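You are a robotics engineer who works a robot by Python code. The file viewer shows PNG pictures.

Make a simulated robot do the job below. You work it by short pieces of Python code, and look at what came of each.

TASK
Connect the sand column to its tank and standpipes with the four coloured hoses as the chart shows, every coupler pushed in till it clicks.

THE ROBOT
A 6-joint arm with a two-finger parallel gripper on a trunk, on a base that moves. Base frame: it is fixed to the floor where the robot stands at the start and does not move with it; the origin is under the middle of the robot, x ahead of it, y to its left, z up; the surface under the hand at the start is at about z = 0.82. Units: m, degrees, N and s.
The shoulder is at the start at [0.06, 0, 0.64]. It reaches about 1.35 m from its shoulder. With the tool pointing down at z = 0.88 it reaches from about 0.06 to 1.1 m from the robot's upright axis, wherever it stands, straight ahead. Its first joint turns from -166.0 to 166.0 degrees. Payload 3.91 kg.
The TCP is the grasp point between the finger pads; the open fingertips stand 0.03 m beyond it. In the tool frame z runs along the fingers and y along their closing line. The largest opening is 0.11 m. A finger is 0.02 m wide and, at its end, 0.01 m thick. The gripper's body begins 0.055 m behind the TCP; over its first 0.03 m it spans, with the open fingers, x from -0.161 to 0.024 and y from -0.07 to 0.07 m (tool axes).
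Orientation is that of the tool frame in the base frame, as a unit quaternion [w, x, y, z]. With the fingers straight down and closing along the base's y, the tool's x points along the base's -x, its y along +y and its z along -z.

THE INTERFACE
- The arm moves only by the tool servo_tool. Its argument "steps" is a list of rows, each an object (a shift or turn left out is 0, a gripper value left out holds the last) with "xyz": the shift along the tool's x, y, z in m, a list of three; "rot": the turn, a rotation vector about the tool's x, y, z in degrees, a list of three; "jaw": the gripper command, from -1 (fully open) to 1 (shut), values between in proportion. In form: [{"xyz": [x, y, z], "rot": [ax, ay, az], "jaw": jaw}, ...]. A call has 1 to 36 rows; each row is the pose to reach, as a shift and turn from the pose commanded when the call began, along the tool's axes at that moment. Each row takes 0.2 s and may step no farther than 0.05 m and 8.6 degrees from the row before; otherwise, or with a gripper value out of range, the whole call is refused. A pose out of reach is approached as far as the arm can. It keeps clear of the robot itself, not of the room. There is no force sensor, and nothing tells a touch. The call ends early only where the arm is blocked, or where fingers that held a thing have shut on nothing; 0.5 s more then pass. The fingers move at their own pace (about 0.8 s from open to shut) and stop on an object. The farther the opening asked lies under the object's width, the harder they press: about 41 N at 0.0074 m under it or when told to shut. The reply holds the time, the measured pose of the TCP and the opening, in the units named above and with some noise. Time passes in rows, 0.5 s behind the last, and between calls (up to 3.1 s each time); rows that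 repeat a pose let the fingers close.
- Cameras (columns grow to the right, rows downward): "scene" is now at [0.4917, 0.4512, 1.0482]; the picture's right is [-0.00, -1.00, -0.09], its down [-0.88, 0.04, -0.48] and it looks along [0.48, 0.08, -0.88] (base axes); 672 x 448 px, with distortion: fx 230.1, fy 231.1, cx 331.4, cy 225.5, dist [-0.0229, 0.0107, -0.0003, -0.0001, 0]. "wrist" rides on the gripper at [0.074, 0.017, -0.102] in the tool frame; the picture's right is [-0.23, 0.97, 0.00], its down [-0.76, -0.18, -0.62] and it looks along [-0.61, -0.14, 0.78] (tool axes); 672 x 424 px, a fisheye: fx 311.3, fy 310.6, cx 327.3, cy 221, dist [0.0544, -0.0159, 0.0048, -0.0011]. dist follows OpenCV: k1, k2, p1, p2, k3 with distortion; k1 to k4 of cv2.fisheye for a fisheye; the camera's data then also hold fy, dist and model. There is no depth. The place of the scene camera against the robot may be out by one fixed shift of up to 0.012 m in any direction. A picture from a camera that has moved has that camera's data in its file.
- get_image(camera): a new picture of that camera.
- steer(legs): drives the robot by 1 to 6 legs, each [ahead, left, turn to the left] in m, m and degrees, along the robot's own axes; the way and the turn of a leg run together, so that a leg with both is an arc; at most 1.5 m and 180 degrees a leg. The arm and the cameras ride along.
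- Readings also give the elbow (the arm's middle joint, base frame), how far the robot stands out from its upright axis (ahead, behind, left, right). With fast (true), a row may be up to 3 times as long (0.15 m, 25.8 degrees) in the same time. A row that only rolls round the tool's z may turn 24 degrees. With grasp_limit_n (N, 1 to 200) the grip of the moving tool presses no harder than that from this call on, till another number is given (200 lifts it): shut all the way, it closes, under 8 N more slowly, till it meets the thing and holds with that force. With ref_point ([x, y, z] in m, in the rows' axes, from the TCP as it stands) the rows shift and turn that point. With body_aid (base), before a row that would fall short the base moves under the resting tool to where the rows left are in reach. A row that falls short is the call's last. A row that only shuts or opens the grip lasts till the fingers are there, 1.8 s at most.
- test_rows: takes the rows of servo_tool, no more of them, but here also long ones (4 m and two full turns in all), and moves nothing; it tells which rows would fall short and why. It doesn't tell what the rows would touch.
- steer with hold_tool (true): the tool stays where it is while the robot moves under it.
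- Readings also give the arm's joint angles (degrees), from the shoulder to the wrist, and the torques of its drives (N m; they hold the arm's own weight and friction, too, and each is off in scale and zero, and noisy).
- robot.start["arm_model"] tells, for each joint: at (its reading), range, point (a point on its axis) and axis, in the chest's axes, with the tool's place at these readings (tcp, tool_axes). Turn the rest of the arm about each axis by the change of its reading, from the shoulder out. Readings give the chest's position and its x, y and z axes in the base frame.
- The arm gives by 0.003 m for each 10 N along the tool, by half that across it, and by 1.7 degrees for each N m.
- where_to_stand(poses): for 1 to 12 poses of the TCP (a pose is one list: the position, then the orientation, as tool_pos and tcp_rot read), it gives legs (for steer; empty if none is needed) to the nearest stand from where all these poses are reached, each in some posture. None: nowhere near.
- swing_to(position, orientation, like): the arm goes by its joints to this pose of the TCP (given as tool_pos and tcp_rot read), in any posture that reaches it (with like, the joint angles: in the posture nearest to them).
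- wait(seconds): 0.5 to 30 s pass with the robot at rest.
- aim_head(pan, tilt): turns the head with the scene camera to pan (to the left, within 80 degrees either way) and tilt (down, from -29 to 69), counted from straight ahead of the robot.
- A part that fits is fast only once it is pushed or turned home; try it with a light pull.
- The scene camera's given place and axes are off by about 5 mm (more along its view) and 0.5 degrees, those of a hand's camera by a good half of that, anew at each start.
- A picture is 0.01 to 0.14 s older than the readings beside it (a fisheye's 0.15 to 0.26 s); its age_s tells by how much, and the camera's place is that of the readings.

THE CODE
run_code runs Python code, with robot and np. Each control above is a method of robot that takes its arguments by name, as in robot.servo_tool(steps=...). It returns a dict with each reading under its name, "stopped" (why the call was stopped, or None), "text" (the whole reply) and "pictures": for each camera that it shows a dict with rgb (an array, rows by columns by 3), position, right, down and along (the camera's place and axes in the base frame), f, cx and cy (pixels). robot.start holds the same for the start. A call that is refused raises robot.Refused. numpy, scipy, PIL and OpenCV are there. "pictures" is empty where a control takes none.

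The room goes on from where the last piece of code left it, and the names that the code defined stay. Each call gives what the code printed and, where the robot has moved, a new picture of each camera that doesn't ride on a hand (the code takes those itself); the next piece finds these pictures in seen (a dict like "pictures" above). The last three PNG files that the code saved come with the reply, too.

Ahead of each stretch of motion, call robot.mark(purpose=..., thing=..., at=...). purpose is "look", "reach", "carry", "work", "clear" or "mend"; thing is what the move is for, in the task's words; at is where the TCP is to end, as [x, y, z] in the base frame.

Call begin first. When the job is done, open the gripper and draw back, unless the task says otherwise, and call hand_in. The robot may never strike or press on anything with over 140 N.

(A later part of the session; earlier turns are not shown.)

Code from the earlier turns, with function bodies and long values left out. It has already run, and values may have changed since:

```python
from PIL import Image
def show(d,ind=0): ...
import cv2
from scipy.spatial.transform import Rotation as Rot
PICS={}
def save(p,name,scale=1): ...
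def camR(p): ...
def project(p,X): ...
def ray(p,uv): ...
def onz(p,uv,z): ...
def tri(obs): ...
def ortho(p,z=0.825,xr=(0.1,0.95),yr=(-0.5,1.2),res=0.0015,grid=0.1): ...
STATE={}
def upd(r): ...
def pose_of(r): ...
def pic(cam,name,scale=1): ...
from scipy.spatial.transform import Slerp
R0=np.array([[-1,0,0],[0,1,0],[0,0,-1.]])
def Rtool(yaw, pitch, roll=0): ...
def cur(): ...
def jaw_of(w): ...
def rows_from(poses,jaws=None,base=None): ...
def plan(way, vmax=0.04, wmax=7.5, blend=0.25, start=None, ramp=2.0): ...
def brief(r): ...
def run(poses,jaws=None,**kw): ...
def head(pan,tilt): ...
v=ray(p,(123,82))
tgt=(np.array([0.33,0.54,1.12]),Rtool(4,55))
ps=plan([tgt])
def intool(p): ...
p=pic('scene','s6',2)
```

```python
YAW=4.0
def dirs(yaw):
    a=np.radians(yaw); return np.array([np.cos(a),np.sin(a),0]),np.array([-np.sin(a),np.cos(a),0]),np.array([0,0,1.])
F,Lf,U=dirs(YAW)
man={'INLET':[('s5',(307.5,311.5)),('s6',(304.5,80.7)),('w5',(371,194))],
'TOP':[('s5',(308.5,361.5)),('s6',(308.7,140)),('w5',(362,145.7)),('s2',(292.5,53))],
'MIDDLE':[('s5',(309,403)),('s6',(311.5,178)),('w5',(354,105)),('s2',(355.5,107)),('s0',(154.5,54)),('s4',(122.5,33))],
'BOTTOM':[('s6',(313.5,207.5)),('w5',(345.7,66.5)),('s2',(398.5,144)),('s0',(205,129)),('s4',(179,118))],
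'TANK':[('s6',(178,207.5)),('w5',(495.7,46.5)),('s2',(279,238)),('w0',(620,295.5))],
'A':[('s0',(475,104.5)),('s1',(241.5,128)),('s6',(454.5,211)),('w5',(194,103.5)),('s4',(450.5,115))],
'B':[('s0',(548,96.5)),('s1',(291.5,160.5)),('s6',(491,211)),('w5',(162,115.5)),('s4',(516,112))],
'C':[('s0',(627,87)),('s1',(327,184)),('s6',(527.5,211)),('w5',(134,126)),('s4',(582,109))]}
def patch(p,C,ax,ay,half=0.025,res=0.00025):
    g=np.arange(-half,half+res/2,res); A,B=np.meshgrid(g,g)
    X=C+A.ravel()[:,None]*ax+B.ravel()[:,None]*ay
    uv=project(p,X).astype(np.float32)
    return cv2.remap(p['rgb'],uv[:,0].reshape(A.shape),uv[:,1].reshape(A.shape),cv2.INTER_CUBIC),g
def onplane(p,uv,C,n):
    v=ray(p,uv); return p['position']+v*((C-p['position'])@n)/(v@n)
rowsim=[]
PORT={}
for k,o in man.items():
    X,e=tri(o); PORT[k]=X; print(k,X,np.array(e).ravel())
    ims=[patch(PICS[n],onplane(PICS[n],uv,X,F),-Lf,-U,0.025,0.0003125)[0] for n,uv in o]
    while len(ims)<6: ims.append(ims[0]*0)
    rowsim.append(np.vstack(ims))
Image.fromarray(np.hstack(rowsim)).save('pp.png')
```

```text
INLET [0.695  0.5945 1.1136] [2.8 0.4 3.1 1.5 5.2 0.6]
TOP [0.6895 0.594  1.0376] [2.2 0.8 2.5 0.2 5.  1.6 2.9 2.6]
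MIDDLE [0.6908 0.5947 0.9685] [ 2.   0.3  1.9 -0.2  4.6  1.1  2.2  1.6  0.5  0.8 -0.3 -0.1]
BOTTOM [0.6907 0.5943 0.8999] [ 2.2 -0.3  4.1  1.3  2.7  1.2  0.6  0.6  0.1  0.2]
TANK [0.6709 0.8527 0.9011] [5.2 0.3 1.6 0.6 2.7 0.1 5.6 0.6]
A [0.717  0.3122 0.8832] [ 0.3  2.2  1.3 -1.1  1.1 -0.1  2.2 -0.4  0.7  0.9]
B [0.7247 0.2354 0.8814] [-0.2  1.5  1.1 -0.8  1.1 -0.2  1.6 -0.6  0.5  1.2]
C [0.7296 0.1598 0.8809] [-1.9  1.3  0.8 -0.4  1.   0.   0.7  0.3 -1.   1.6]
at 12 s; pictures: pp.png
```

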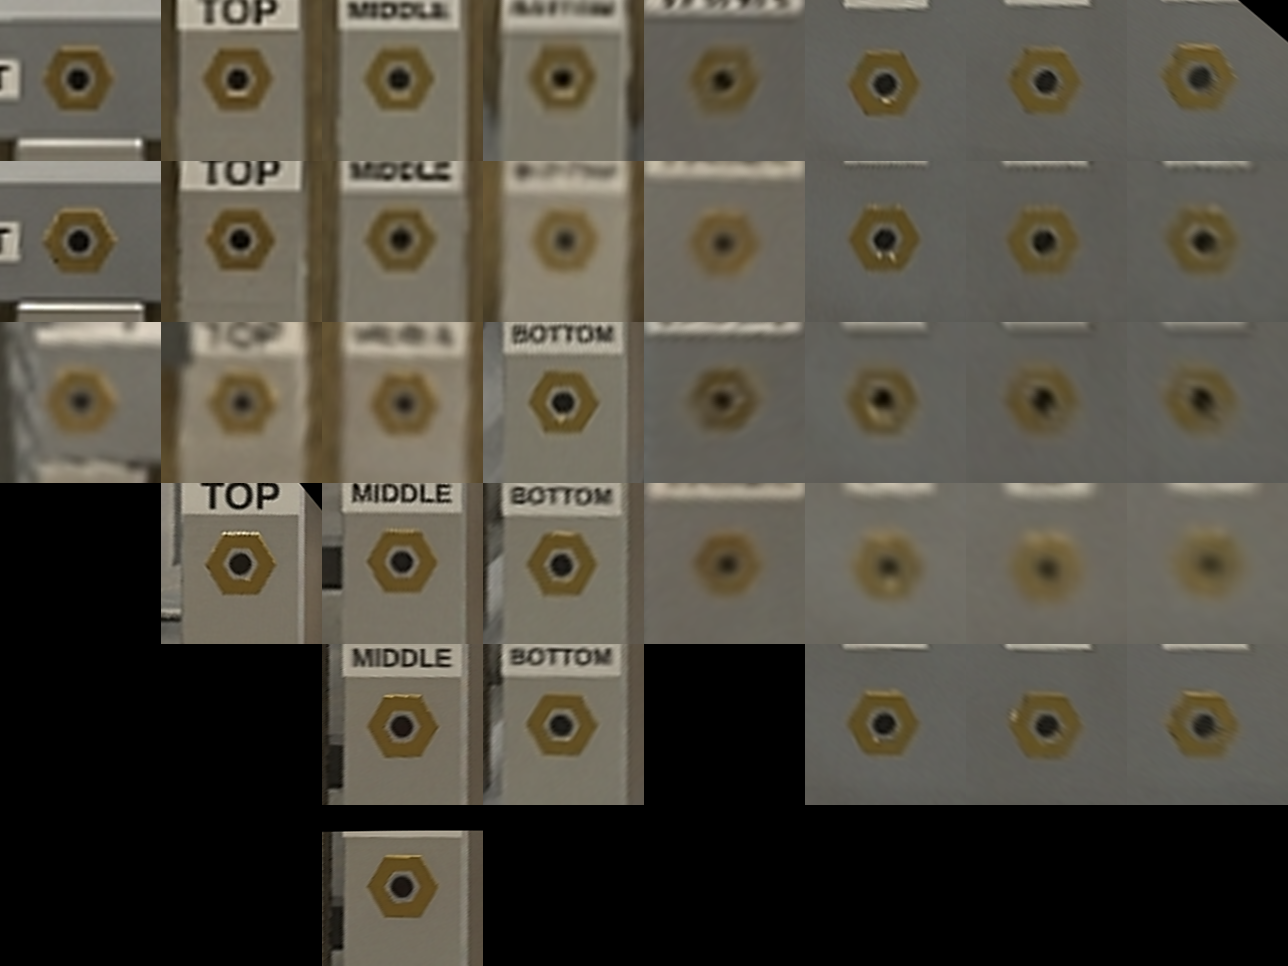

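```python
from scipy.optimize import least_squares
from scipy import ndimage as ndi
def hole_uv(p,uv,C):
    X=onplane(p,uv,C,F)
    for it in range(4):
        im,g=patch(p,X,-Lf,-U,0.006,0.0001); v=im.astype(float)[...,0]; A,B=np.meshgrid(g,g); rr=np.hypot(A,B)
        lo=np.percentile(v[rr<0.003],10); hi=np.median(v[(rr>0.0042)&(rr<0.006)])
        w=np.clip((hi-v)/(hi-lo+1e-6),0.3,0.8)-0.3; w*=rr<0.005
        X=X-Lf*(w*A).sum()/w.sum()-U*(w*B).sum()/w.sum()
    return project(p,X)[0]
OBS={k:[(n,hole_uv(PICS[n],uv,PORT[k])) for n,uv in o] for k,o in man.items()}
def cmask(rgb,col):
    x=rgb.astype(float); r,g,b=x[...,0],x[...,1],x[...,2]; s=r+g+b+30
    return {'green':(g-(r+b)/2)/s*3.2,'red':(r-(g+b)/2)/s*2.1,'blue':(b-r)/s*3.0+0.1,'yellow':((r+g)/2-b)/s*2.8-0.08}[col]
def body_uv(p,X,col):
    d=np.linalg.norm(X-p['position']); v=(X-p['position'])/d; ax=np.cross(v,[0.3,0.2,1]); ax/=np.linalg.norm(ax); ay=np.cross(v,ax)
    im,g=patch(p,X,ax,ay,0.04,0.00025); m=cmask(im,col)>0.5
    k=cv2.getStructuringElement(cv2.MORPH_ELLIPSE,(37,37)); m=ndi.binary_fill_holes(m)
    mo=cv2.morphologyEx(m.astype(np.uint8),cv2.MORPH_OPEN,k)
    lab,n=ndi.label(mo)
    if n==0: return None,im
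    i=1+np.argmax(ndi.sum(mo,lab,range(1,n+1))); mm=ndi.binary_dilation(lab==i,iterations=8)&m
    A,B=np.meshgrid(g,g); im=im.copy(); im[mm^ndi.binary_erosion(mm)]=255
    return project(p,X+ax*A[mm].mean()+ay*B[mm].mean())[0],im
CP={'gL':('green',(0.573,0.507),['s0','s2','s4','s6','w5']),'gR':('green',(0.62,-0.135),['s1','w0','w5']),
'rR':('red',(0.593,0.242),['s0','s1','s4','s6','w5']),'rL':('red',(0.338,0.815),['w0','s3']),
'bL':('blue',(0.463,0.693),['s0','s2','s6','w0']),'bR':('blue',(0.503,0.046),['s1','w0','w5']),
'yL':('yellow',(0.393,0.607),['w0','s3','s6']),'yR':('yellow',(0.40,-0.038),['s1','w0'])}
ims=[]
for k,(col,xy,ns) in CP.items():
    OBS[k]=[]
    for n in ns:
        uv,im=body_uv(PICS[n],np.r_[xy,0.828],col); ims.append(cv2.resize(im,(160,160)))
        if uv is not None: OBS[k].append((n,uv))
while len(ims)%8: ims.append(ims[0]*0)
Image.fromarray(np.vstack([np.hstack(ims[i:i+8]) for i in range(0,len(ims),8)])).save('cc.png')
CAL={'radial':np.zeros(6),'fisheye':np.zeros(6)}
def cal(p,c=None):
    if isinstance(p,str): p=PICS[p]
    c=(CAL if c is None else c)[p['model']]; R=camR(p); q=dict(p)
    q['position']=p['position']+R@c[:3]; R2=R@Rot.from_rotvec(c[3:6]).as_matrix(); q['right'],q['down'],q['along']=R2.T
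    return q
def BA(OBS,verbose=True):
    keys=list(OBS); X0=np.array([tri([(cal(n),uv) for n,uv in OBS[k]])[0] for k in keys])
    names=sorted({n for k in keys for n,_ in OBS[k]})
    def res(x):
        c={'radial':x[:6],'fisheye':x[6:12]}; X=x[12:].reshape(-1,3); P={n:cal(n,c) for n in names}; out=[]
        for k,Xk in zip(keys,X):
            for n,uv in OBS[k]: out.append((project(P[n],Xk)[0]-uv)/(0.3 if k in PORT else 0.6))
        return np.r_[np.concatenate(out),x[:3]/0.008,x[3:6]/0.009,x[6:9]/0.004,x[9:12]/0.006]
    s=least_squares(res,np.r_[CAL['radial'],CAL['fisheye'],X0.ravel()],x_scale=0.001,loss='soft_l1')
    sd=np.sqrt(np.diag(np.linalg.inv(s.jac.T@s.jac)))
    CAL['radial']=s.x[:6];CAL['fisheye']=s.x[6:12]; X=dict(zip(keys,s.x[12:].reshape(-1,3)))
    if verbose:
        print(CAL,sd[:12],s.cost)
        for k in keys: print(k,X[k],' '.join('%s(%.1f,%.1f)'%(n,*(project(cal(n),X[k])[0]-uv)) for n,uv in OBS[k]))
    return X
PT=BA(OBS)
```

```text
Traceback (most recent call last):
  File "code10", line 58, in <module>
    PT=BA(OBS)
  File "code10", line 44, in BA
    keys=list(OBS); X0=np.array([tri([(cal(n),uv) for n,uv in OBS[k]])[0] for k in keys])
                                 ~~~^^^^^^^^^^^^^^^^^^^^^^^^^^^^^^^^^^
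  File "code4", line 31, in tri
    X=np.linalg.solve(A,b)
numpy.linalg.LinAlgError: Singular matrix
at 12 s; pictures: cc.png
```

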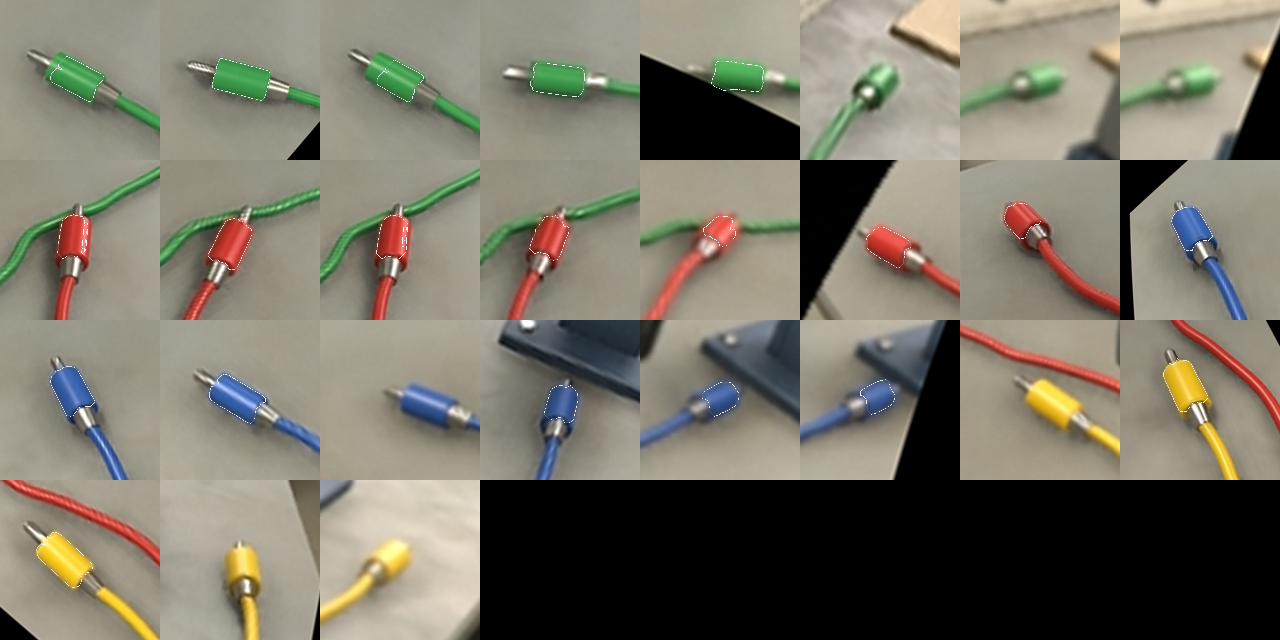

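```python
hand=[(77,77),(81,80),(75,78),(78,79),(98,77),(78,85),(80,80),(75,82),(74,83),(69,84),(74,83),(69,81),(78,73),(91,86),(65,60),(75,72),(74,72),(78,78),(108,86),(81,90),(79,80),(75,79),(92,84),(68,68),(65,80),(84,93),(70,80)]
i=0
for k,(col,xy,ns) in CP.items():
    OBS[k]=[]
    for n in ns:
        p=PICS[n];X=np.r_[xy,0.828]; v=X-p['position']; v/=np.linalg.norm(v); ax=np.cross(v,[0.3,0.2,1]); ax/=np.linalg.norm(ax); ay=np.cross(v,ax)
        a,b=(np.array(hand[i])-79.5)*0.0005; i+=1
        OBS[k].append((n,project(p,X+a*ax+b*ay)[0]))
PT=BA(OBS)
def match(ref,n,C,ax,ay,half=0.018,search=0.008,res=0.00025):
    pr,pn=cal(ref),cal(n)
    uv=project(pn,[C+s*half*ax+t*half*ay for s in(-1,1) for t in (-1,1)]); h,w=pn['rgb'].shape[:2]
    if (uv<2).any() or (uv[:,0]>w-3).any() or (uv[:,1]>h-3).any(): return None,0
    a,_=patch(pr,C,ax,ay,half,res); b,_=patch(pn,C,ax,ay,half+search,res)
    f=lambda x: cv2.GaussianBlur(x.astype(np.float32),(0,0),4)
    m=cv2.matchTemplate(f(b),f(a),cv2.TM_CCOEFF_NORMED); r,c=np.unravel_index(m.argmax(),m.shape)
    if min(r,c)<1 or r>m.shape[0]-2 or c>m.shape[1]-2: return None,0
    sub=lambda l,m0,rr:(l-rr)/(2*(l-2*m0+rr))
    dc=c+sub(*m[r,c-1:c+2])-(m.shape[1]-1)/2; dr=r+sub(*m[r-1:r+2,c])-(m.shape[0]-1)/2
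    return project(pn,C+dc*res*ax+dr*res*ay)[0],m.max()
LAB={'lA':('s4',PT['A']+U*0.035),'lB':('s4',PT['B']+U*0.035),'lC':('s4',PT['C']+U*0.035),'lBot':('s2',PT['BOTTOM']+U*0.022),'lMid':('s2',PT['MIDDLE']+U*0.022),'lTop':('s2',PT['TOP']+U*0.02),'lTank':('s6',PT['TANK']+U*0.03),'lIn':('s6',PT['INLET']+Lf*0.038)}
for k,(ref,C) in LAB.items():
    OBS[k]=[(ref,project(cal(ref),C)[0])]
    for n in PICS:
        if n==ref: continue
        uv,s=match(ref,n,C,-Lf,-U,0.014)
        if s>0.85: OBS[k].append((n,uv))
PT=BA(OBS)
```

```text
{'radial': array([ 0.0043, -0.0051,  0.0024, -0.0022,  0.0031, -0.0019]), 'fisheye': array([ 0.0054, -0.0016, -0.0054, -0.0107,  0.0048, -0.0053])} [0.0004 0.001  0.0005 0.0012 0.0009 0.0007 0.0009 0.001  0.0007 0.0021
 0.0015 0.001 ] 14.734902125802996
INLET [0.7028 0.5947 1.1156] s5(0.1,0.1) s6(-0.0,-0.1) w5(0.1,-0.1)
TOP [0.7025 0.5948 1.0351] s5(0.0,0.1) s6(-0.0,0.1) w5(0.1,0.0) s2(0.0,-0.1)
MIDDLE [0.7019 0.5946 0.965 ] s5(0.1,-0.2) s6(0.0,0.1) w5(0.0,0.1) s2(-0.0,-0.1) s0(-0.0,0.1) s4(-0.0,0.1)
BOTTOM [0.7019 0.5947 0.8947] s6(0.1,0.0) w5(0.0,-0.0) s2(-0.0,0.0) s0(-0.0,-0.0) s4(0.0,-0.0)
TANK [0.6818 0.8647 0.8954] s6(-0.1,0.0) w5(-0.1,0.1) s2(-0.0,-0.1) w0(0.0,-0.2)
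A [0.722  0.3093 0.8849] s0(-0.0,-0.0) s1(0.0,-0.1) s6(0.0,0.3) w5(-0.0,-0.1) s4(0.0,-0.0)
B [0.7274 0.2343 0.8849] s0(-0.0,-0.0) s1(0.0,-0.1) s6(-0.0,0.1) w5(-0.1,0.0) s4(0.0,0.0)
C [0.7329 0.1592 0.8847] s0(0.0,-0.0) s1(0.0,-0.2) s6(-0.0,0.2) w5(-0.1,-0.1) s4(0.0,-0.0)
gL [0.5761 0.5026 0.8322] s0(-0.0,0.8) s2(-0.3,-0.1) s4(0.5,-0.1) s6(0.0,0.2) w5(-0.1,0.4)
gR [ 0.6209 -0.1248  0.8364] s1(-0.1,-0.0) w0(-0.3,-0.6) w5(0.7,0.4)
rR [0.5955 0.2466 0.8346] s0(0.3,-0.4) s1(-0.2,0.6) s4(-0.2,-0.3) s6(-0.3,0.2) w5(-0.1,-0.1)
rL [0.3367 0.8065 0.8372] w0(0.5,0.3) s3(0.4,0.0)
bL [0.4672 0.6874 0.8331] s0(0.2,0.2) s2(0.3,0.0) s6(-0.1,-0.2) w0(0.9,0.2)
bR [0.5048 0.053  0.8342] s1(-0.4,-0.1) w0(-0.5,-0.3) w5(0.4,0.5)
yL [0.3925 0.6057 0.8336] w0(-0.6,-0.4) s3(-0.7,-0.1) s6(0.2,0.0)
yR [ 0.4045 -0.0217  0.8368] s1(-0.5,-0.0) w0(-0.4,0.2)
{'radial': array([ 0.004 , -0.0038,  0.002 , -0.0008,  0.0034, -0.0015]), 'fisheye': array([ 0.0059, -0.0018, -0.0059, -0.0109,  0.0039, -0.0056])} [0.0004 0.0008 0.0004 0.0009 0.0008 0.0006 0.0008 0.001  0.0006 0.0021
 0.0014 0.001 ] 17.547627080494387
INLET [0.7013 0.5946 1.1156] s5(0.1,0.1) s6(-0.1,-0.1) w5(0.0,-0.1)
TOP [0.7011 0.5948 1.0352] s5(0.0,0.1) s6(-0.1,0.1) w5(0.1,0.1) s2(0.1,-0.1)
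MIDDLE [0.7008 0.5947 0.9651] s5(0.1,-0.1) s6(-0.0,0.1) w5(0.1,0.1) s2(0.0,-0.0) s0(0.0,0.0) s4(-0.0,0.0)
BOTTOM [0.7007 0.5947 0.8949] s6(0.1,0.1) w5(0.1,-0.0) s2(0.0,0.0) s0(-0.0,-0.1) s4(0.0,-0.0)
TANK [0.6808 0.8643 0.8956] s6(-0.0,0.0) w5(-0.1,0.2) s2(-0.0,-0.1) w0(0.0,-0.2)
A [0.7207 0.3095 0.885 ] s0(-0.0,-0.1) s1(0.0,-0.1) s6(0.0,0.3) w5(-0.1,-0.1) s4(-0.0,-0.0)
B [0.7259 0.2347 0.8852] s0(-0.1,-0.1) s1(-0.0,-0.1) s6(0.0,0.2) w5(-0.1,0.0) s4(0.0,0.0)
C [0.7312 0.1598 0.8851] s0(-0.0,-0.1) s1(0.0,-0.0) s6(-0.0,0.2) w5(-0.1,-0.1) s4(0.0,-0.0)
gL [0.5749 0.5027 0.8324] s0(-0.1,0.8) s2(-0.3,-0.2) s4(0.4,-0.1) s6(0.0,0.3) w5(-0.1,0.3)
gR [ 0.6202 -0.1247  0.8365] s1(-0.0,-0.1) w0(-0.3,-0.9) w5(0.9,0.4)
rR [0.5944 0.2469 0.8347] s0(0.3,-0.5) s1(-0.3,0.6) s4(-0.2,-0.3) s6(-0.2,0.2) w5(-0.1,-0.2)
rL [0.3363 0.8061 0.8381] w0(0.7,0.4) s3(0.5,0.0)
bL [0.4665 0.6872 0.8334] s0(0.0,0.1) s2(0.6,-0.1) s6(-0.0,-0.2) w0(0.7,0.0)
bR [0.504  0.0536 0.8346] s1(-0.3,-0.1) w0(-0.5,-0.6) w5(0.6,0.6)
yL [0.3918 0.6057 0.8343] w0(-0.6,-0.4) s3(-0.7,-0.0) s6(0.2,-0.1)
yR [ 0.4041 -0.021   0.8374] s1(-0.3,-0.0) w0(-0.2,0.1)
lA [0.7209 0.3093 0.9199] s4(0.0,0.0) s0(-0.0,-0.0) s1(0.0,0.0) s5(-0.3,0.0) w5(-0.1,0.1) s6(0.2,0.1)
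lB [0.7262 0.2343 0.9199] s4(0.0,0.0) s0(-0.0,-0.0) s1(0.1,0.0) s5(-0.4,0.1) w5(-0.1,0.1) s6(0.2,0.2)
lC [0.7316 0.1592 0.9197] s4(0.0,0.0) s1(0.1,0.1) s5(-0.6,0.1) w5(-0.2,0.1) s6(0.2,0.1)
lBot [0.7008 0.5948 0.9168] s2(0.0,0.0) s0(-0.0,0.0) s4(-0.0,-0.0) s5(0.2,-0.1) w5(0.1,-0.1) s6(0.0,0.0)
lMid [0.701  0.5947 0.987 ] s2(0.1,0.0) s5(-0.0,-0.0) w5(-0.1,0.1) s6(-0.1,-0.0)
lTop [0.7012 0.5948 1.0552] s2(0.0,-0.1) s5(0.0,0.1) s6(-0.1,-0.0)
lTank [0.6806 0.8646 0.9255] s6(-0.1,0.1) w0(0.0,-0.3) s2(-0.0,0.2) s5(0.3,-0.1) w5(0.1,0.2)
lIn [0.7005 0.6331 1.1152] s6(-0.1,0.0) s5(0.1,0.0)
at 12 s; pictures: none, as the robot has not moved
```

```python
YAW=4.09; F,Lf,U=dirs(YAW)
for k in PORT: PORT[k]=PT[k]
def gridpatch(p,C,ax,ay,half=0.04,res=0.0002,step=0.01):
    im,g=patch(p,C,ax,ay,half,res); im=im.copy()
    for a in np.arange(-np.floor(half/step+1e-6)*step,half+1e-6,step):
        for b in np.arange(-np.floor(half/step+1e-6)*step,half+1e-6,step):
            c=(int(round((a+half)/res)),int(round((b+half)/res)))
            cv2.drawMarker(im,c,(255,0,255) if abs(a)+abs(b)<1e-6 else (255,255,255),cv2.MARKER_CROSS,5)
    return im
EX=np.array([1.,0,0]);EY=np.array([0,1.,0])
ims=[gridpatch(cal(n),PT[k],-EY,-EX) for k,n in [('gL','s4'),('gL','s2'),('yL','s3'),('rR','s4'),('rR','s1'),('bL','s6')]]
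Image.fromarray(np.vstack([np.hstack(ims[:3]),np.hstack(ims[3:])])).save('cc.png')
# table height by plane sweep on its texture
for C in [(0.63,0.5),(0.55,0.62),(0.66,0.3),(0.54,0.42)]:
  for a,b in (('s4','s6'),('s2','s6')):
    sc=[];zs=np.arange(0.81,0.84,0.0005)
    for z in zs:
        f=lambda n:(lambda x:cv2.GaussianBlur(x,(0,0),3)-cv2.GaussianBlur(x,(0,0),15))(patch(cal(n),np.r_[C,z],EX,EY,0.03,0.001)[0].astype(np.float32).mean(2))
        A,B=f(a),f(b); sc.append(np.corrcoef(A.ravel(),B.ravel())[0,1] if A.std()>0 else 0)
    print(C,a,b,zs[np.argmax(sc)].round(4),np.max(sc).round(3))
```

```text
(0.63, 0.5) s4 s6 0.827 0.905
(0.63, 0.5) s2 s6 0.8255 0.918
(0.55, 0.62) s4 s6 0.8285 0.831
(0.55, 0.62) s2 s6 0.826 0.847
(0.66, 0.3) s4 s6 0.825 0.982
(0.66, 0.3) s2 s6 0.81 0
(0.54, 0.42) s4 s6 0.8375 0.981
(0.54, 0.42) s2 s6 0.81 0
at 12 s; pictures: cc.png
```

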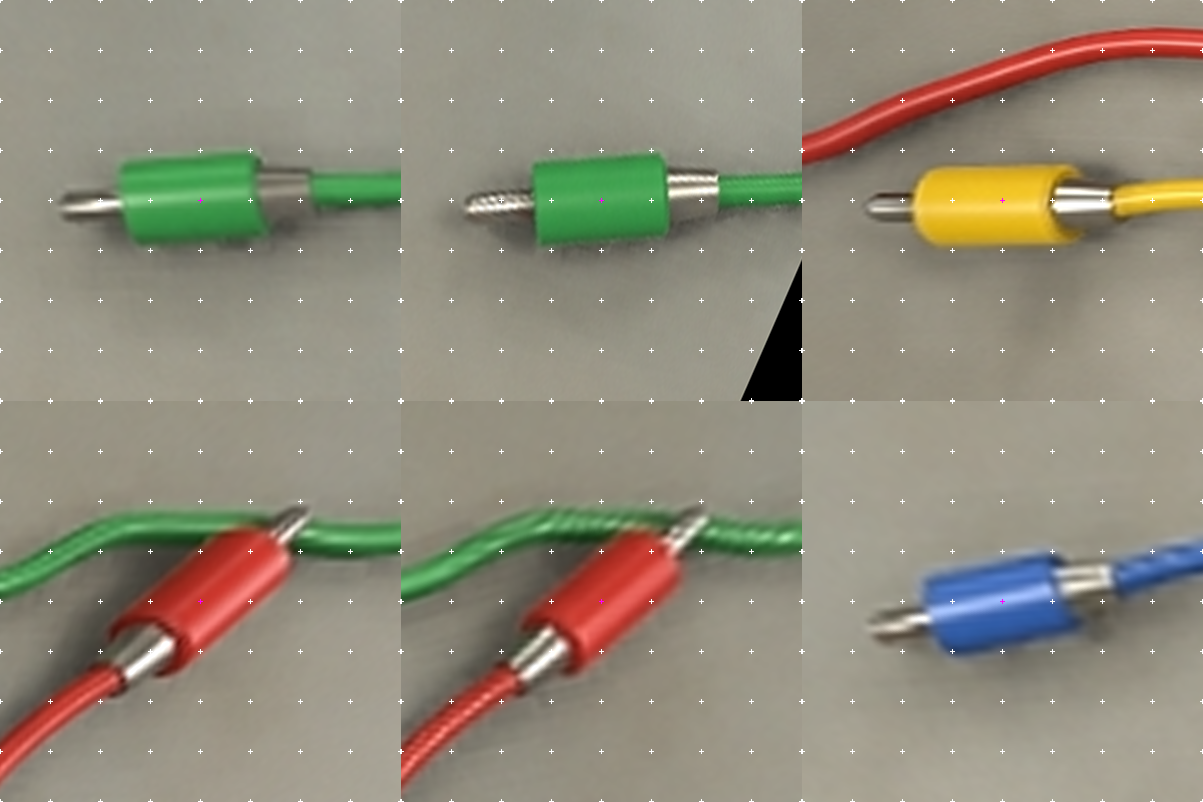

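```python
ims=[]
for n,y in (('s3',0.055),('w0',0.055),('w0',-0.055),('w5',-0.0248)):
    p=cal(n); t,R=p['tool']
    ims.append(gridpatch(p,t+R@np.array([0,y,0]),R[:,0],R[:,2],0.04,0.00016))
Image.fromarray(np.vstack([np.hstack(ims[:2]),np.hstack(ims[2:])])).save('cc.png')
```

```text
at 12 s; pictures: cc.png
```

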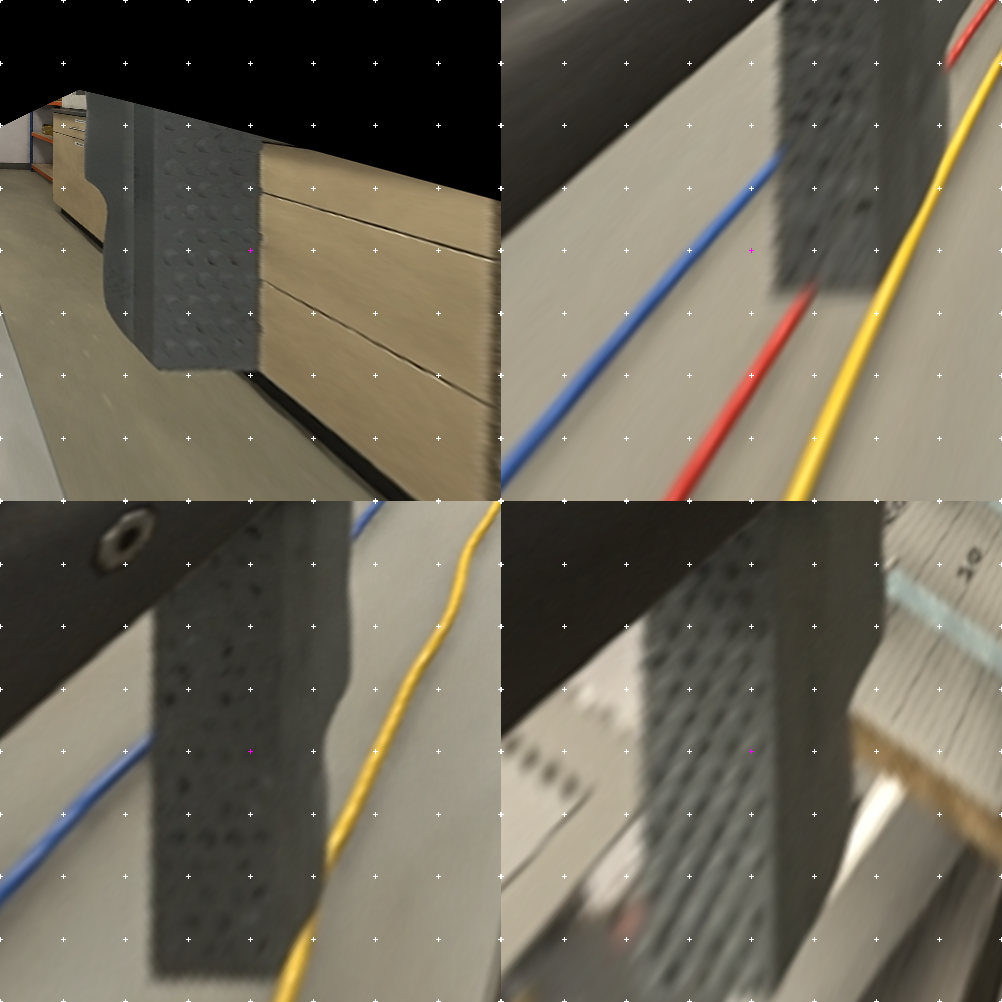

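```python
robot.mark(purpose='look',thing='fingertips and hoses',at=[0.33,0.54,1.12])
head(0,27)
p=pic('scene','s7',2); print(p['position'],intool(p))
```

```text
t 12.9 pos [0.3292, 0.5385, 1.1197] rot [0.461, -0.03, 0.887, 0.017] open 0.0497 stopped None
  q [-79.2, -5.9, 0.0, 100.2, -55.0, 75.4, 85.2] tau [-0.61, -20.04, -0.47, -21.89, -1.16, -0.33, 0.1] out [0.361, 0.305, 0.592, 0.305] head [0.1, 26.9]
[0.3433 0.5394 1.1825] (array([-0.0595,  0.0001, -0.0245]), array([[-0.0005,  0.892 ,  0.452 ],
       [-1.    , -0.    , -0.0011],
       [-0.0009, -0.452 ,  0.892 ]]))
at 13 s; pictures: scene, s7.png
```

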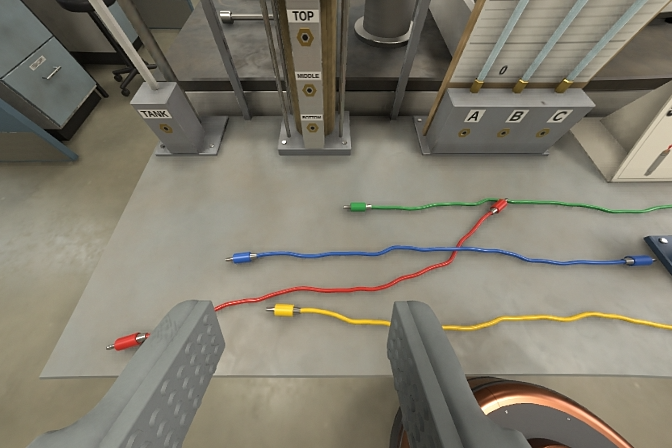

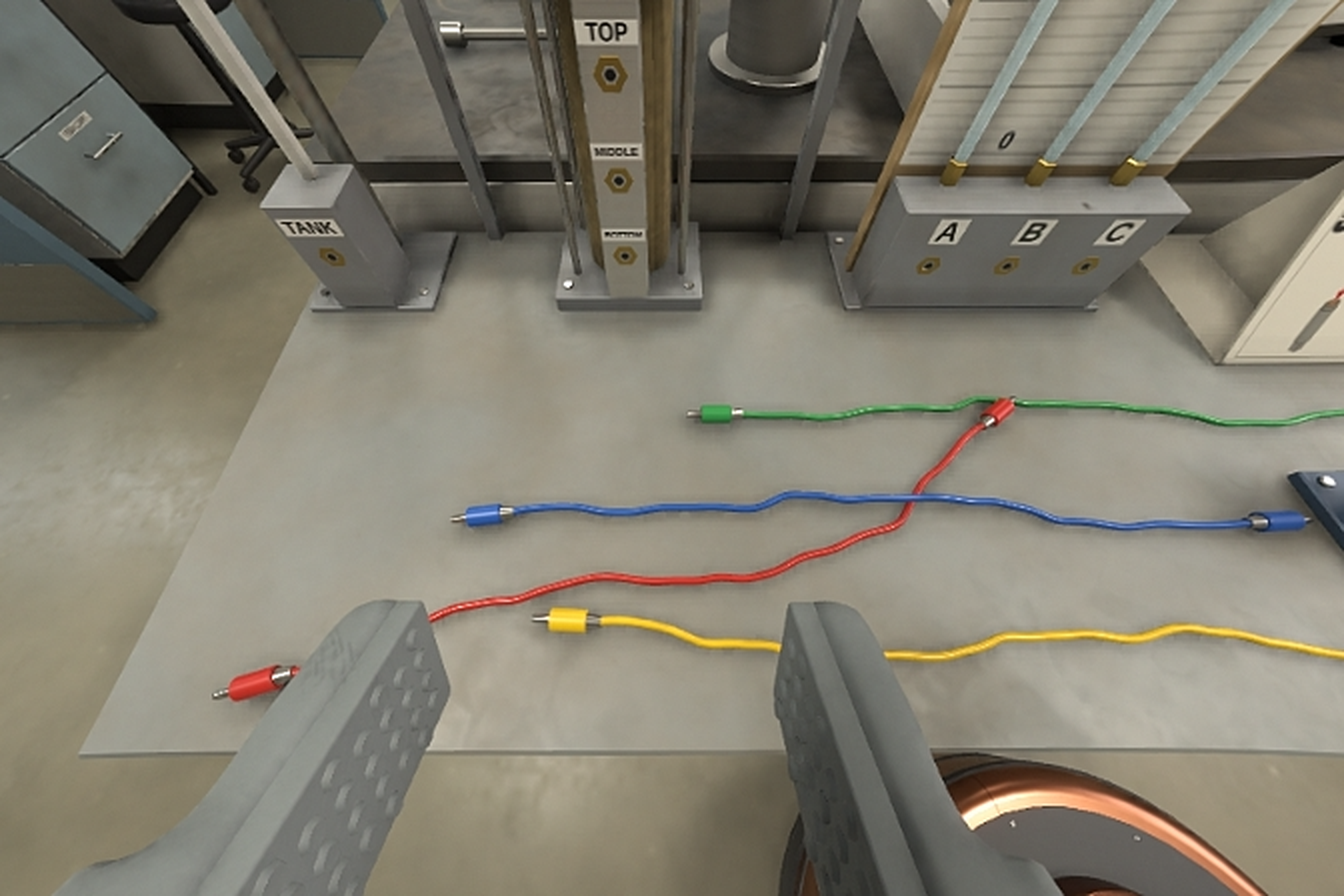

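```python
def zoom(n,uv,half=15,s=10,marks=()):
    p=PICS[n] if isinstance(n,str) else n; u0,v0=int(round(uv[0])),int(round(uv[1]))
    g=np.arange(-half*s,half*s+1)/s; A,B=np.meshgrid(g+u0,g+v0)
    im=cv2.remap(p['rgb'],A.astype(np.float32),B.astype(np.float32),cv2.INTER_CUBIC)
    cv2.putText(im,'%s %d,%d'%(n if isinstance(n,str) else '',u0,v0),(2,12),0,0.45,(255,255,0),1)
    cv2.drawMarker(im,(half*s,half*s),(255,0,255),cv2.MARKER_CROSS,7)
    for m in marks: cv2.drawMarker(im,(int(round((m[0]-u0+half)*s)),int(round((m[1]-v0+half)*s))),(0,255,255),cv2.MARKER_CROSS,5)
    return im
FC=[('s7',(211,300)),('s7',(225,346)),('s7',(395,301)),('s7',(387,346)),('s3',(275,252)),('s3',(282,295)),('w0',(437,141)),('w0',(436,171)),('w0',(217,186)),('w0',(230,213)),('w5',(270,173)),('w5',(280,200)),('w5',(376,149)),('w5',(376,178))]
ims=[zoom(n,uv) for n,uv in FC]+[zoom('s7',(0,0))*0]*2
Image.fromarray(np.vstack([np.hstack(ims[i:i+4]) for i in range(0,16,4)])).save('cc.png')
```

```text
at 13 s; pictures: cc.png
```

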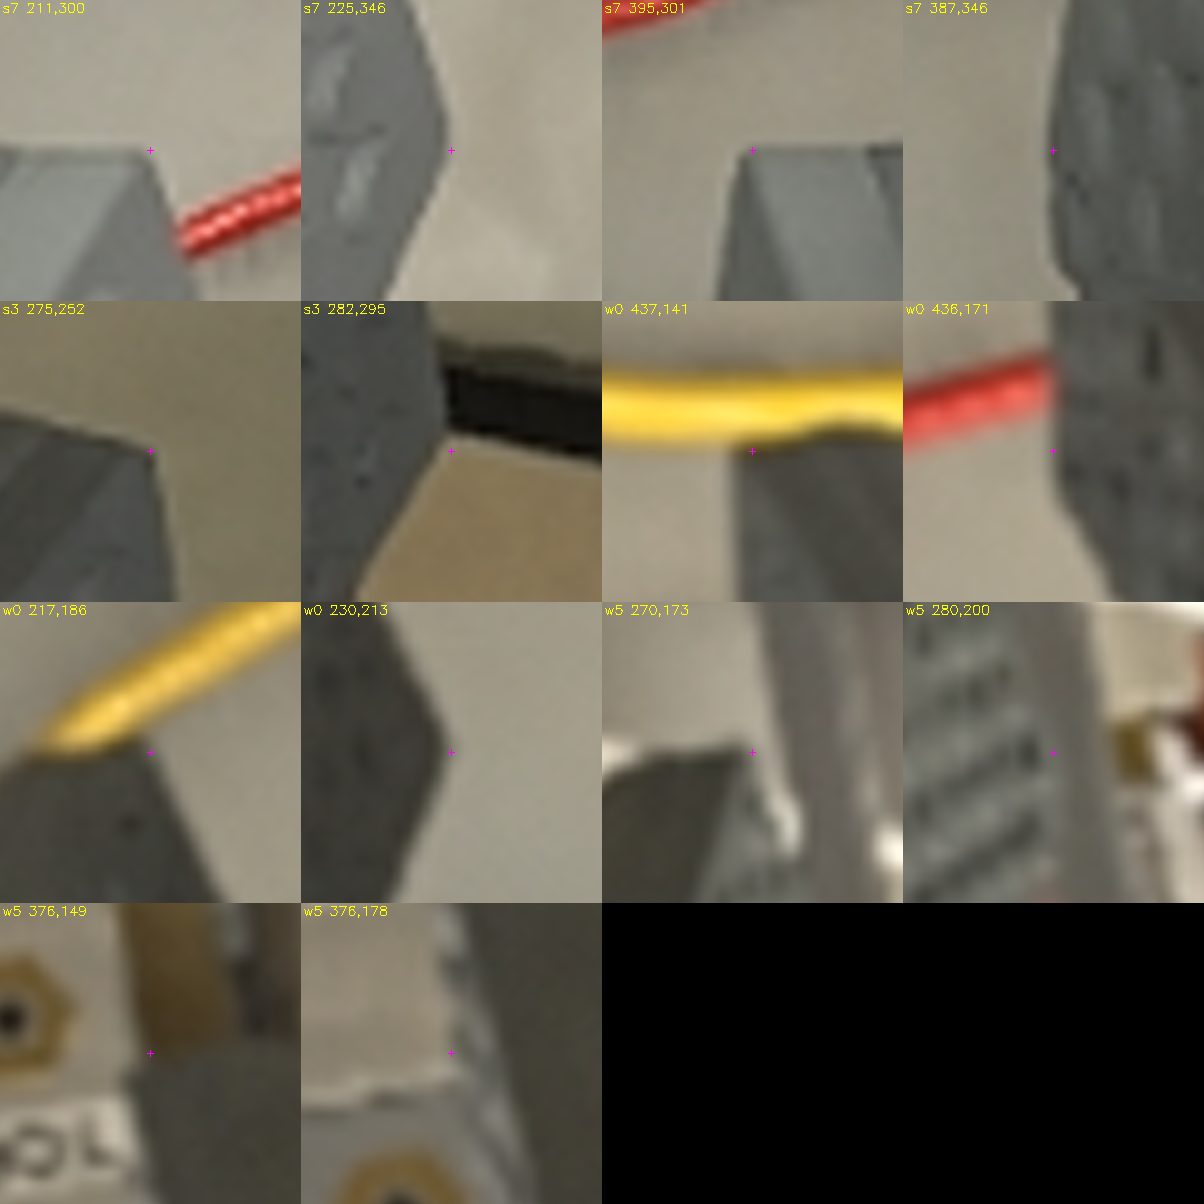

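```python
FING=[('s7',(-1,1,0.0497),(210.9,300.0)),('s7',(1,1,0.0497),(225.0,344.8)),('s7',(-1,-1,0.0497),(394.0,300.7)),('s7',(1,-1,0.0497),(386.2,345.5)),
('s3',(-1,1,0.11),(275.3,251.9)),('s3',(1,1,0.11),(281.8,293.4)),
('w0',(1,1,0.11),(435.0,140.7)),('w0',(-1,1,0.11),(436.3,176.0)),('w0',(1,-1,0.11),(215.8,184.0)),('w0',(-1,-1,0.11),(230,213)),
('w5',(1,-1,0.0497),(269.3,172.0)),('w5',(1,1,0.0497),(373.5,149.3))]
CAL={'radial':np.r_[CAL['radial'][:6],np.zeros(6)],'fisheye':np.r_[CAL['fisheye'][:6],np.zeros(6)]}
FP=np.array([0.01,0.03,0.0])
def cal(p,c=None):
    if isinstance(p,str): p=PICS[p]
    c=(CAL if c is None else c)[p['model']]; R=camR(p); q=dict(p)
    q['position']=p['position']+R@c[:3]+p['tool'][1]@c[6:9]+c[9:12]; R2=R@Rot.from_rotvec(c[3:6]).as_matrix(); q['right'],q['down'],q['along']=R2.T
    return q
def BA(OBS,verbose=True):
    global FP
    keys=[k for k in OBS if len(OBS[k])>1]; X0=np.array([tri([(cal(n),uv) for n,uv in OBS[k]])[0] for k in keys])
    names=sorted({n for k in keys for n,_ in OBS[k]}|{f[0] for f in FING})
    pr=np.repeat([0.005,0.009,0.007,0.002,0.004,0.006,0.0001,0.002],3)
    def fres(P,fp):
        return [project(P[n],P[n]['tool'][0]+P[n]['tool'][1]@np.array([sx*fp[0],sy*(w/2+fp[2]),fp[1]]))[0]-uv for n,(sx,sy,w),uv in FING]
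    byn={n:[(i,uv,0.3 if (k in PORT or k[0]=='l') else 0.8) for i,k in enumerate(keys) for m,uv in OBS[k] if m==n] for n in names}
    def res(x):
        c={'radial':x[:12],'fisheye':x[12:24]}; X=x[27:].reshape(-1,3); P={n:cal(n,c) for n in names}; out=[]
        for n in names:
            if byn[n]:
                i,uv,s=zip(*byn[n]); out.append(((project(P[n],X[list(i)])-np.array(uv))/np.array(s)[:,None]).ravel())
        return np.r_[np.concatenate(out),np.concatenate(fres(P,x[24:27]))/0.7,x[:24]/pr,(x[24:27]-[0.01,0.03,0])/0.0005]
    s=least_squares(res,np.r_[CAL['radial'],CAL['fisheye'],FP,X0.ravel()],x_scale=0.001,loss='soft_l1')
    CAL['radial']=s.x[:12];CAL['fisheye']=s.x[12:24]; FP=s.x[24:27]; X=dict(zip(keys,s.x[27:].reshape(-1,3)))
    print(CAL,FP,s.cost); print('fingers',np.round(np.concatenate(fres({n:cal(n) for n in names},FP)),1))
    for k in keys:
        if verbose or k in PORT: print(k,X[k],' '.join('%s(%.1f,%.1f)'%(n,*(project(cal(n),X[k])[0]-uv)) for n,uv in OBS[k]))
    return X
def addports(n,keys):
    for k in keys:
        p=cal(n); OBS[k]=[o for o in OBS[k] if o[0]!=n]+[(n,hole_uv(p,project(p,PORT[k])[0],PORT[k]))]
addports('s7',['TOP','MIDDLE','BOTTOM','TANK','A','B','C'])
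PT=BA(OBS)
for k in PORT: PORT[k]=PT[k]
```

```text
{'radial': array([ 0.004 , -0.0019,  0.0011,  0.0002,  0.0038, -0.0016, -0.0001,
       -0.0034, -0.0004,  0.0022, -0.0003, -0.0055]), 'fisheye': array([ 0.0002, -0.002 , -0.0027,  0.0002,  0.004 , -0.0056,  0.    ,
        0.    , -0.    , -0.    ,  0.0003,  0.0017])} [0.0097 0.03   0.0009] 22.337525535903318
fingers [ 0.6  0.2  0.8  0.3 -0.2 -0.2 -0.2 -0.3 -0.7 -0.5 -0.5  0.4  0.4 -0.2
  0.3 -1.2 -0.5  0.2 -0.5  0.1  0.2 -0.7 -0.5  1.2]
INLET [0.6989 0.5901 1.1108] s5(0.1,0.1) s6(0.1,-0.1) w5(0.2,-0.0)
TOP [0.7    0.5904 1.0305] s5(0.1,0.1) s6(0.1,0.1) w5(0.2,-0.1) s2(-0.0,-0.1) s7(-0.0,-0.1)
MIDDLE [0.7004 0.5905 0.9603] s5(0.0,-0.1) s6(0.1,0.0) w5(0.2,-0.2) s2(0.1,-0.0) s0(-0.0,0.0) s4(-0.1,-0.0) s7(0.1,-0.1)
BOTTOM [0.7005 0.5906 0.8902] s6(0.1,0.0) w5(0.1,-0.0) s2(0.1,0.1) s0(-0.0,-0.0) s4(0.0,-0.0) s7(0.1,-0.1)
TANK [0.6811 0.8605 0.8904] s6(-0.2,-0.0) w5(-0.2,-0.1) s2(0.0,0.0) w0(-0.2,0.1) s7(-0.1,0.0)
A [0.7209 0.3058 0.8803] s0(-0.0,-0.1) s1(0.1,-0.0) s6(0.0,0.2) w5(0.1,-0.0) s4(-0.0,0.0) s7(0.0,0.0)
B [0.7259 0.2312 0.8804] s0(-0.1,-0.0) s1(0.0,-0.0) s6(0.0,0.1) w5(-0.0,0.2) s4(-0.0,0.0) s7(0.1,0.1)
C [0.731  0.1566 0.8805] s0(-0.1,-0.0) s1(-0.0,0.0) s6(-0.0,0.1) w5(-0.0,0.1) s4(0.0,0.0) s7(0.1,-0.0)
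gL [0.5749 0.4988 0.8284] s0(-0.2,0.8) s2(-0.0,-0.4) s4(0.2,-0.1) s6(0.1,0.1) w5(0.2,0.0)
gR [ 0.6223 -0.1344  0.829 ] s1(0.1,-0.0) w0(0.0,-0.1) w5(0.1,0.0)
rR [0.5946 0.2433 0.8299] s0(0.4,-0.5) s1(-0.3,0.7) s4(-0.1,-0.4) s6(-0.1,0.1) w5(0.2,-0.8)
rL [0.3362 0.8111 0.8294] w0(0.7,0.4) s3(0.5,0.1)
bL [0.4668 0.6841 0.8274] s0(0.0,0.1) s2(0.5,-0.1) s6(-0.6,-0.1) w0(0.2,0.3)
bR [0.5044 0.0469 0.8288] s1(0.4,0.1) w0(0.2,0.1) w5(-0.1,-0.4)
yL [0.3928 0.6036 0.8271] w0(-0.6,0.4) s3(0.1,0.5) s6(-0.9,-0.5)
yR [ 0.4035 -0.031   0.8297] s1(0.3,-0.0) w0(0.3,-0.2)
lA [0.7207 0.3059 0.9153] s4(0.0,0.0) s0(-0.1,0.0) s1(-0.1,-0.0) s5(0.0,-0.1) w5(-0.0,0.1) s6(0.2,0.1)
lB [0.7256 0.2314 0.9155] s4(-0.0,0.0) s0(-0.1,-0.0) s1(-0.1,-0.0) s5(0.0,-0.0) w5(-0.0,0.2) s6(0.1,0.1)
lC [0.7308 0.1569 0.9155] s4(-0.0,-0.0) s1(-0.0,0.0) s5(-0.1,0.0) w5(-0.1,0.3) s6(0.1,0.1)
lBot [0.7005 0.5906 0.9121] s2(0.1,0.0) s0(-0.0,0.0) s4(-0.1,-0.0) s5(0.2,-0.1) w5(0.2,-0.1) s6(0.1,-0.0)
lMid [0.6999 0.5904 0.9826] s2(-0.0,0.0) s5(-0.0,0.0) w5(-0.1,-0.0) s6(-0.0,-0.1)
lTop [0.7003 0.5905 1.0503] s2(0.0,-0.0) s5(-0.0,0.0) s6(-0.0,-0.0)
lTank [0.6807 0.86   0.9206] s6(-0.1,-0.0) w0(-0.3,0.0) s2(0.0,0.2) s5(-0.2,-0.2) w5(-0.2,-0.0)
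lIn [0.698  0.6283 1.1104] s6(-0.0,0.0) s5(0.0,0.0)
at 13 s; pictures: none, as the robot has not moved
```

```python
NC=18
CAL={m:np.r_[CAL[m][:12],np.zeros(6)] for m in CAL}
def cal(p,c=None):
    if isinstance(p,str): p=PICS[p]
    c=(CAL if c is None else c)[p['model']]; R=camR(p); q=dict(p); t,Rt=p['tool']
    pos=p['position']+R@c[:3]; R2=R@Rot.from_rotvec(c[3:6]).as_matrix()
    M=Rot.from_rotvec(Rt@c[12:15]).as_matrix(); piv=t+Rt@np.array([-0.0844,0,-0.1285])
    q['position']=piv+M@(pos-piv)+Rt@c[6:9]+c[9:12]; q['right'],q['down'],q['along']=(M@R2).T
    q['f']=p['f']*(1+c[15]); q['fy']=p['fy']*(1+c[15]); q['cx']=p['cx']+300*c[16]; q['cy']=p['cy']+300*c[17]
    return q
e=1e-5
def BA(OBS,pr,verbose=1):
    global FP
    keys=[k for k in OBS if len(OBS[k])>1]; X0=np.array([tri([(cal(n),uv) for n,uv in OBS[k]])[0] for k in keys])
    names=sorted({n for k in keys for n,_ in OBS[k]}|{f[0] for f in FING}); pr=np.repeat(pr,3); N=2*NC
    def fres(P,fp):
        return [project(P[n],P[n]['tool'][0]+P[n]['tool'][1]@np.array([sx*fp[0],sy*(w/2+fp[2]),fp[1]]))[0]-uv for n,(sx,sy,w),uv in FING]
    byn={n:[(i,uv,0.2 if (k in PORT or k[0]=='l') else 0.7) for i,k in enumerate(keys) for m,uv in OBS[k] if m==n] for n in names}
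    def res(x):
        c={'radial':x[:NC],'fisheye':x[NC:N]}; X=x[N+3:].reshape(-1,3); P={n:cal(n,c) for n in names}; out=[]
        for n in names:
            if byn[n]:
                i,uv,s=zip(*byn[n]); out.append(((project(P[n],X[list(i)])-np.array(uv))/np.array(s)[:,None]).ravel())
        return np.r_[np.concatenate(out),np.concatenate(fres(P,x[N:N+3]))/0.6,x[:N]/pr,(x[N:N+3]-[0.01,0.03,0])/0.0007]
    x0=np.r_[CAL['radial'],CAL['fisheye']]; x0[pr<2e-5]=0
    s=least_squares(res,np.r_[x0,FP,X0.ravel()],x_scale=0.001,method='lm',diff_step=None)
    CAL['radial']=s.x[:NC];CAL['fisheye']=s.x[NC:N]; FP=s.x[N:N+3]; X=dict(zip(keys,s.x[N+3:].reshape(-1,3)))
    print('scene',(CAL['radial']*1000).round(1),'\nwrist',(CAL['fisheye']*1000).round(1),FP,'cost',round(s.cost,1)); print('fingers',np.round(np.concatenate(fres({n:cal(n) for n in names},FP)),1))
    for k in keys:
        if verbose>1 or (verbose and k in PORT) or k in('BOTTOM','gL'): print(k,X[k],' '.join('%s(%.1f,%.1f)'%(n,*(project(cal(n),X[k])[0]-uv)) for n,uv in OBS[k]))
    return X
np.set_printoptions(linewidth=200)
for nm,pr in {'rigid':[.005,.009,.007,e,e,e,.004,.006,e,e,e,e],'mountrot':[.005,.009,.007,e,.009,e,.004,.006,e,e,e,e],'intr':[.005,.009,.007,e,e,.005,.004,.006,e,e,e,.005],'base':[.005,.009,e,.007,e,e,.004,.006,e,.002,e,e],'all':[.005,.009,.007,.002,.003,.003,.004,.006,e,.002,e,.003]}.items():
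    print('--',nm); PT=BA(OBS,pr,0)
```

```text
-- rigid
scene [ 4.3 -3.7  1.9 -1.3  2.8 -1.3 -0.7 -4.1 -0.1 -0.  -0.  -0.   0.   0.   0.   0.   0.  -0. ] 
wrist [  0.8  -2.6  -6.4 -14.3   4.9  -4.3   0.    0.   -0.   -0.    0.    0.    0.   -0.   -0.    0.   -0.   -0. ] [0.0101 0.0295 0.0021] cost 388.5
fingers [ 2.6  4.2  2.4  3.  -1.9  3.8 -1.5  2.5 -0.4 -9.8 -0.1 -7.2  0.9 -1.4  0.7 -1.2 -2.6 -0.4 -1.8  0.3 -1.5  0.4  0.7  1.7]
BOTTOM [0.7012 0.5905 0.8949] s6(0.1,0.1) w5(0.2,-0.0) s2(0.0,-0.1) s0(-0.0,-0.0) s4(0.0,0.0) s7(0.1,-0.1)
gL [0.5755 0.4986 0.832 ] s0(-0.1,0.8) s2(-0.3,-0.3) s4(0.4,-0.1) s6(-0.0,0.3) w5(0.1,0.4)
-- mountrot
scene [ 4.1 -3.2  2.7  0.4  3.4 -1.5 -4.4 -4.4  3.  -0.  -0.  -0.   1.2 19.5  4.5  0.   0.  -0. ] 
wrist [ 1.6 -0.7 -5.1  5.6 -0.7 -6.5  0.   0.  -0.  -0.   0.   0.   0.   0.  -0.   0.  -0.  -0. ] [0.0102 0.0315 0.0022] cost 355.4
fingers [ 1.9  4.8  2.5  3.1 -1.4  3.6 -1.2  1.9 -0.5 -9.3  0.5 -7.   0.6 -1.7  0.8 -0.9 -2.  -0.6 -1.3  0.6 -1.2  0.3  0.8  1.6]
BOTTOM [0.7032 0.5902 0.884 ] s6(0.1,0.1) w5(0.1,-0.1) s2(-0.1,0.1) s0(-0.0,-0.1) s4(0.0,-0.0) s7(0.1,0.0)
gL [0.5745 0.4978 0.8233] s0(-0.1,0.8) s2(-0.2,-0.4) s4(0.4,-0.1) s6(0.1,0.2) w5(0.3,0.3)
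-- intr
scene [ 5.3 -3.8  1.4 -0.2  4.  -1.5 -2.3 -3.4 -0.5 -0.  -0.  -0.   0.  -0.   0.   2.4  3.  -2.5] 
wrist [  0.1  -2.6 -12.4 -10.   -4.7  -5.2   0.    0.   -0.   -0.   -0.    0.    0.   -0.   -0.   10.3 -13.   -4.9] [0.0105 0.0304 0.0031] cost 323.1
fingers [ 2.4  4.   2.2  2.9 -0.9  3.5 -0.6  2.3 -0.9 -8.9 -0.5 -6.3 -0.4 -1.1 -0.5 -0.9 -0.8 -0.8 -0.2 -0.2 -1.3  0.4  1.4  1.8]
BOTTOM [0.7035 0.5917 0.8941] s6(0.2,-0.0) w5(0.2,-0.1) s2(-0.0,-0.1) s0(-0.1,0.0) s4(-0.0,0.1) s7(0.1,-0.2)
gL [0.5773 0.499  0.8307] s0(0.2,0.9) s2(-0.6,-0.2) s4(0.7,0.0) s6(0.1,0.2) w5(0.1,0.6)
-- base
scene [ 4.  -1.9  1.  -0.1  3.8 -1.6  0.   0.  -0.   2.3 -3.7 -5.2  0.   0.  -0.  -0.  -0.  -0. ] 
wrist [ 0.2 -1.9 -2.6  0.6  3.9 -5.8  0.   0.  -0.  -0.1  0.3  1.6  0.   0.  -0.   0.   0.  -0. ] [0.0097 0.03   0.0009] cost 35.6
fingers [ 0.6  0.2  0.8  0.3 -0.2 -0.2 -0.2 -0.2 -0.8 -0.5 -0.6  0.4  0.4 -0.2  0.4 -1.1 -0.6  0.2 -0.5  0.2  0.2 -0.8 -0.6  1.1]
BOTTOM [0.7004 0.5906 0.8901] s6(0.1,0.0) w5(0.1,-0.1) s2(0.1,0.0) s0(-0.0,-0.0) s4(0.0,-0.0) s7(0.1,-0.0)
gL [0.5748 0.4988 0.8284] s0(-0.2,0.7) s2(-0.0,-0.4) s4(0.2,-0.2) s6(0.1,0.1) w5(0.2,0.1)
-- all
scene [ 3.8 -2.7  1.5  0.8  2.9 -1.7  0.4 -3.2 -0.   2.  -0.6 -5.3  0.3  0.3  0.  -1.7 -1.4 -1.4] 
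wrist [ 0.2 -2.3 -2.5  2.6  3.9 -6.1  0.   0.  -0.  -0.1  0.4  1.8  0.   0.  -0.   0.2  0.6 -2.3] [0.0097 0.0304 0.0008] cost 31.7
fingers [ 0.4  0.3  0.6  0.4  0.  -0.1 -0.1 -0.1 -0.7 -0.8 -0.5  0.2  0.2 -0.1  0.2 -1.  -0.2  0.2 -0.2  0.1  0.4 -0.7 -0.7  1.2]
BOTTOM [0.6996 0.5901 0.8905] s6(0.0,-0.0) w5(0.1,0.0) s2(0.0,0.1) s0(-0.0,-0.0) s4(0.0,0.0) s7(0.1,-0.1)
gL [0.5746 0.4987 0.8284] s0(-0.3,0.7) s2(0.1,-0.3) s4(0.2,-0.2) s6(-0.0,0.0) w5(0.3,0.0)
at 13 s; pictures: none, as the robot has not moved
```

```python
PRI=[.005,.009,.001,.007,e,e,.004,.006,e,.002,e,e]
PT=BA(OBS,PRI,0)
for k in PORT: PORT[k]=PT[k]
TH=48.0; K_T=np.array([0.01,0,0.03]); ZT=0.82
def grasp_pose(C,yaw,th=None,back=0.0036,drop=0.0068):
    R=Rtool(yaw,TH if th is None else th); f,_,_=dirs(yaw)
    K=np.asarray(C)-f*back-U*drop
    return K-R@K_T,R
def pre_pose(C,yaw,h=0.04,b=0.015):
    p,R=grasp_pose(C,yaw); return p+U*h-dirs(yaw)[0]*b,R
C=np.array([0.5748,0.4992,0.828]); tgt=pre_pose(C,94)
mid=(tgt[0]+np.array([-0.02,-0.01,0.07]),Rtool(80,49))
ps=plan([mid,tgt]); t=robot.test_rows(steps=rows_from(ps))['text']; print(len(ps),t)
if t.startswith('every'):
    robot.mark(purpose='reach',thing='green hose, left coupler',at=grasp_pose(C,94)[0].tolist())
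    run(ps,[jaw_of(0.036)]*len(ps)); print(tgt[0])
    pic('scene','s8',2); pic('wrist','w8',2)
```

```text
scene [ 4.  -1.9  1.   0.3  3.7 -1.6 -0.1 -0.1 -0.2  2.3 -3.6 -5.2  0.   0.  -0.  -0.  -0.  -0. ] 
wrist [ 0.2 -1.9 -2.6  0.3  4.  -5.7  0.   0.  -0.  -0.2  0.3  1.6  0.   0.  -0.   0.  -0.  -0. ] [0.0097 0.0299 0.0009] cost 35.2
fingers [ 0.6  0.2  0.8  0.3 -0.3 -0.2 -0.3 -0.3 -0.8 -0.5 -0.6  0.4  0.4 -0.2  0.4 -1.1 -0.6  0.3 -0.6  0.2  0.1 -0.8 -0.6  1. ]
BOTTOM [0.7006 0.5906 0.8902] s6(0.1,0.0) w5(0.1,-0.0) s2(0.1,0.1) s0(-0.0,-0.0) s4(0.0,-0.0) s7(0.1,-0.1)
gL [0.575  0.4988 0.8283] s0(-0.2,0.7) s2(-0.0,-0.4) s4(0.2,-0.2) s6(0.1,0.1) w5(0.3,0.1)
15 every row is in reach
t 17.3 pos [0.5776, 0.4643, 0.8904] rot [-0.28, 0.667, -0.623, -0.298] open 0.0358 stopped None
  q [-30.5, 5.0, 0.0, 111.0, 55.9, 53.4, -94.4] tau [0.02, -29.94, -0.59, -21.28, 0.84, -0.07, 0.15] out [0.647, 0.305, 0.495, 0.305] head [0.1, 26.9]
[0.5772 0.4651 0.8887]
at 17 s; pictures: scene, s8.png, w8.png
```

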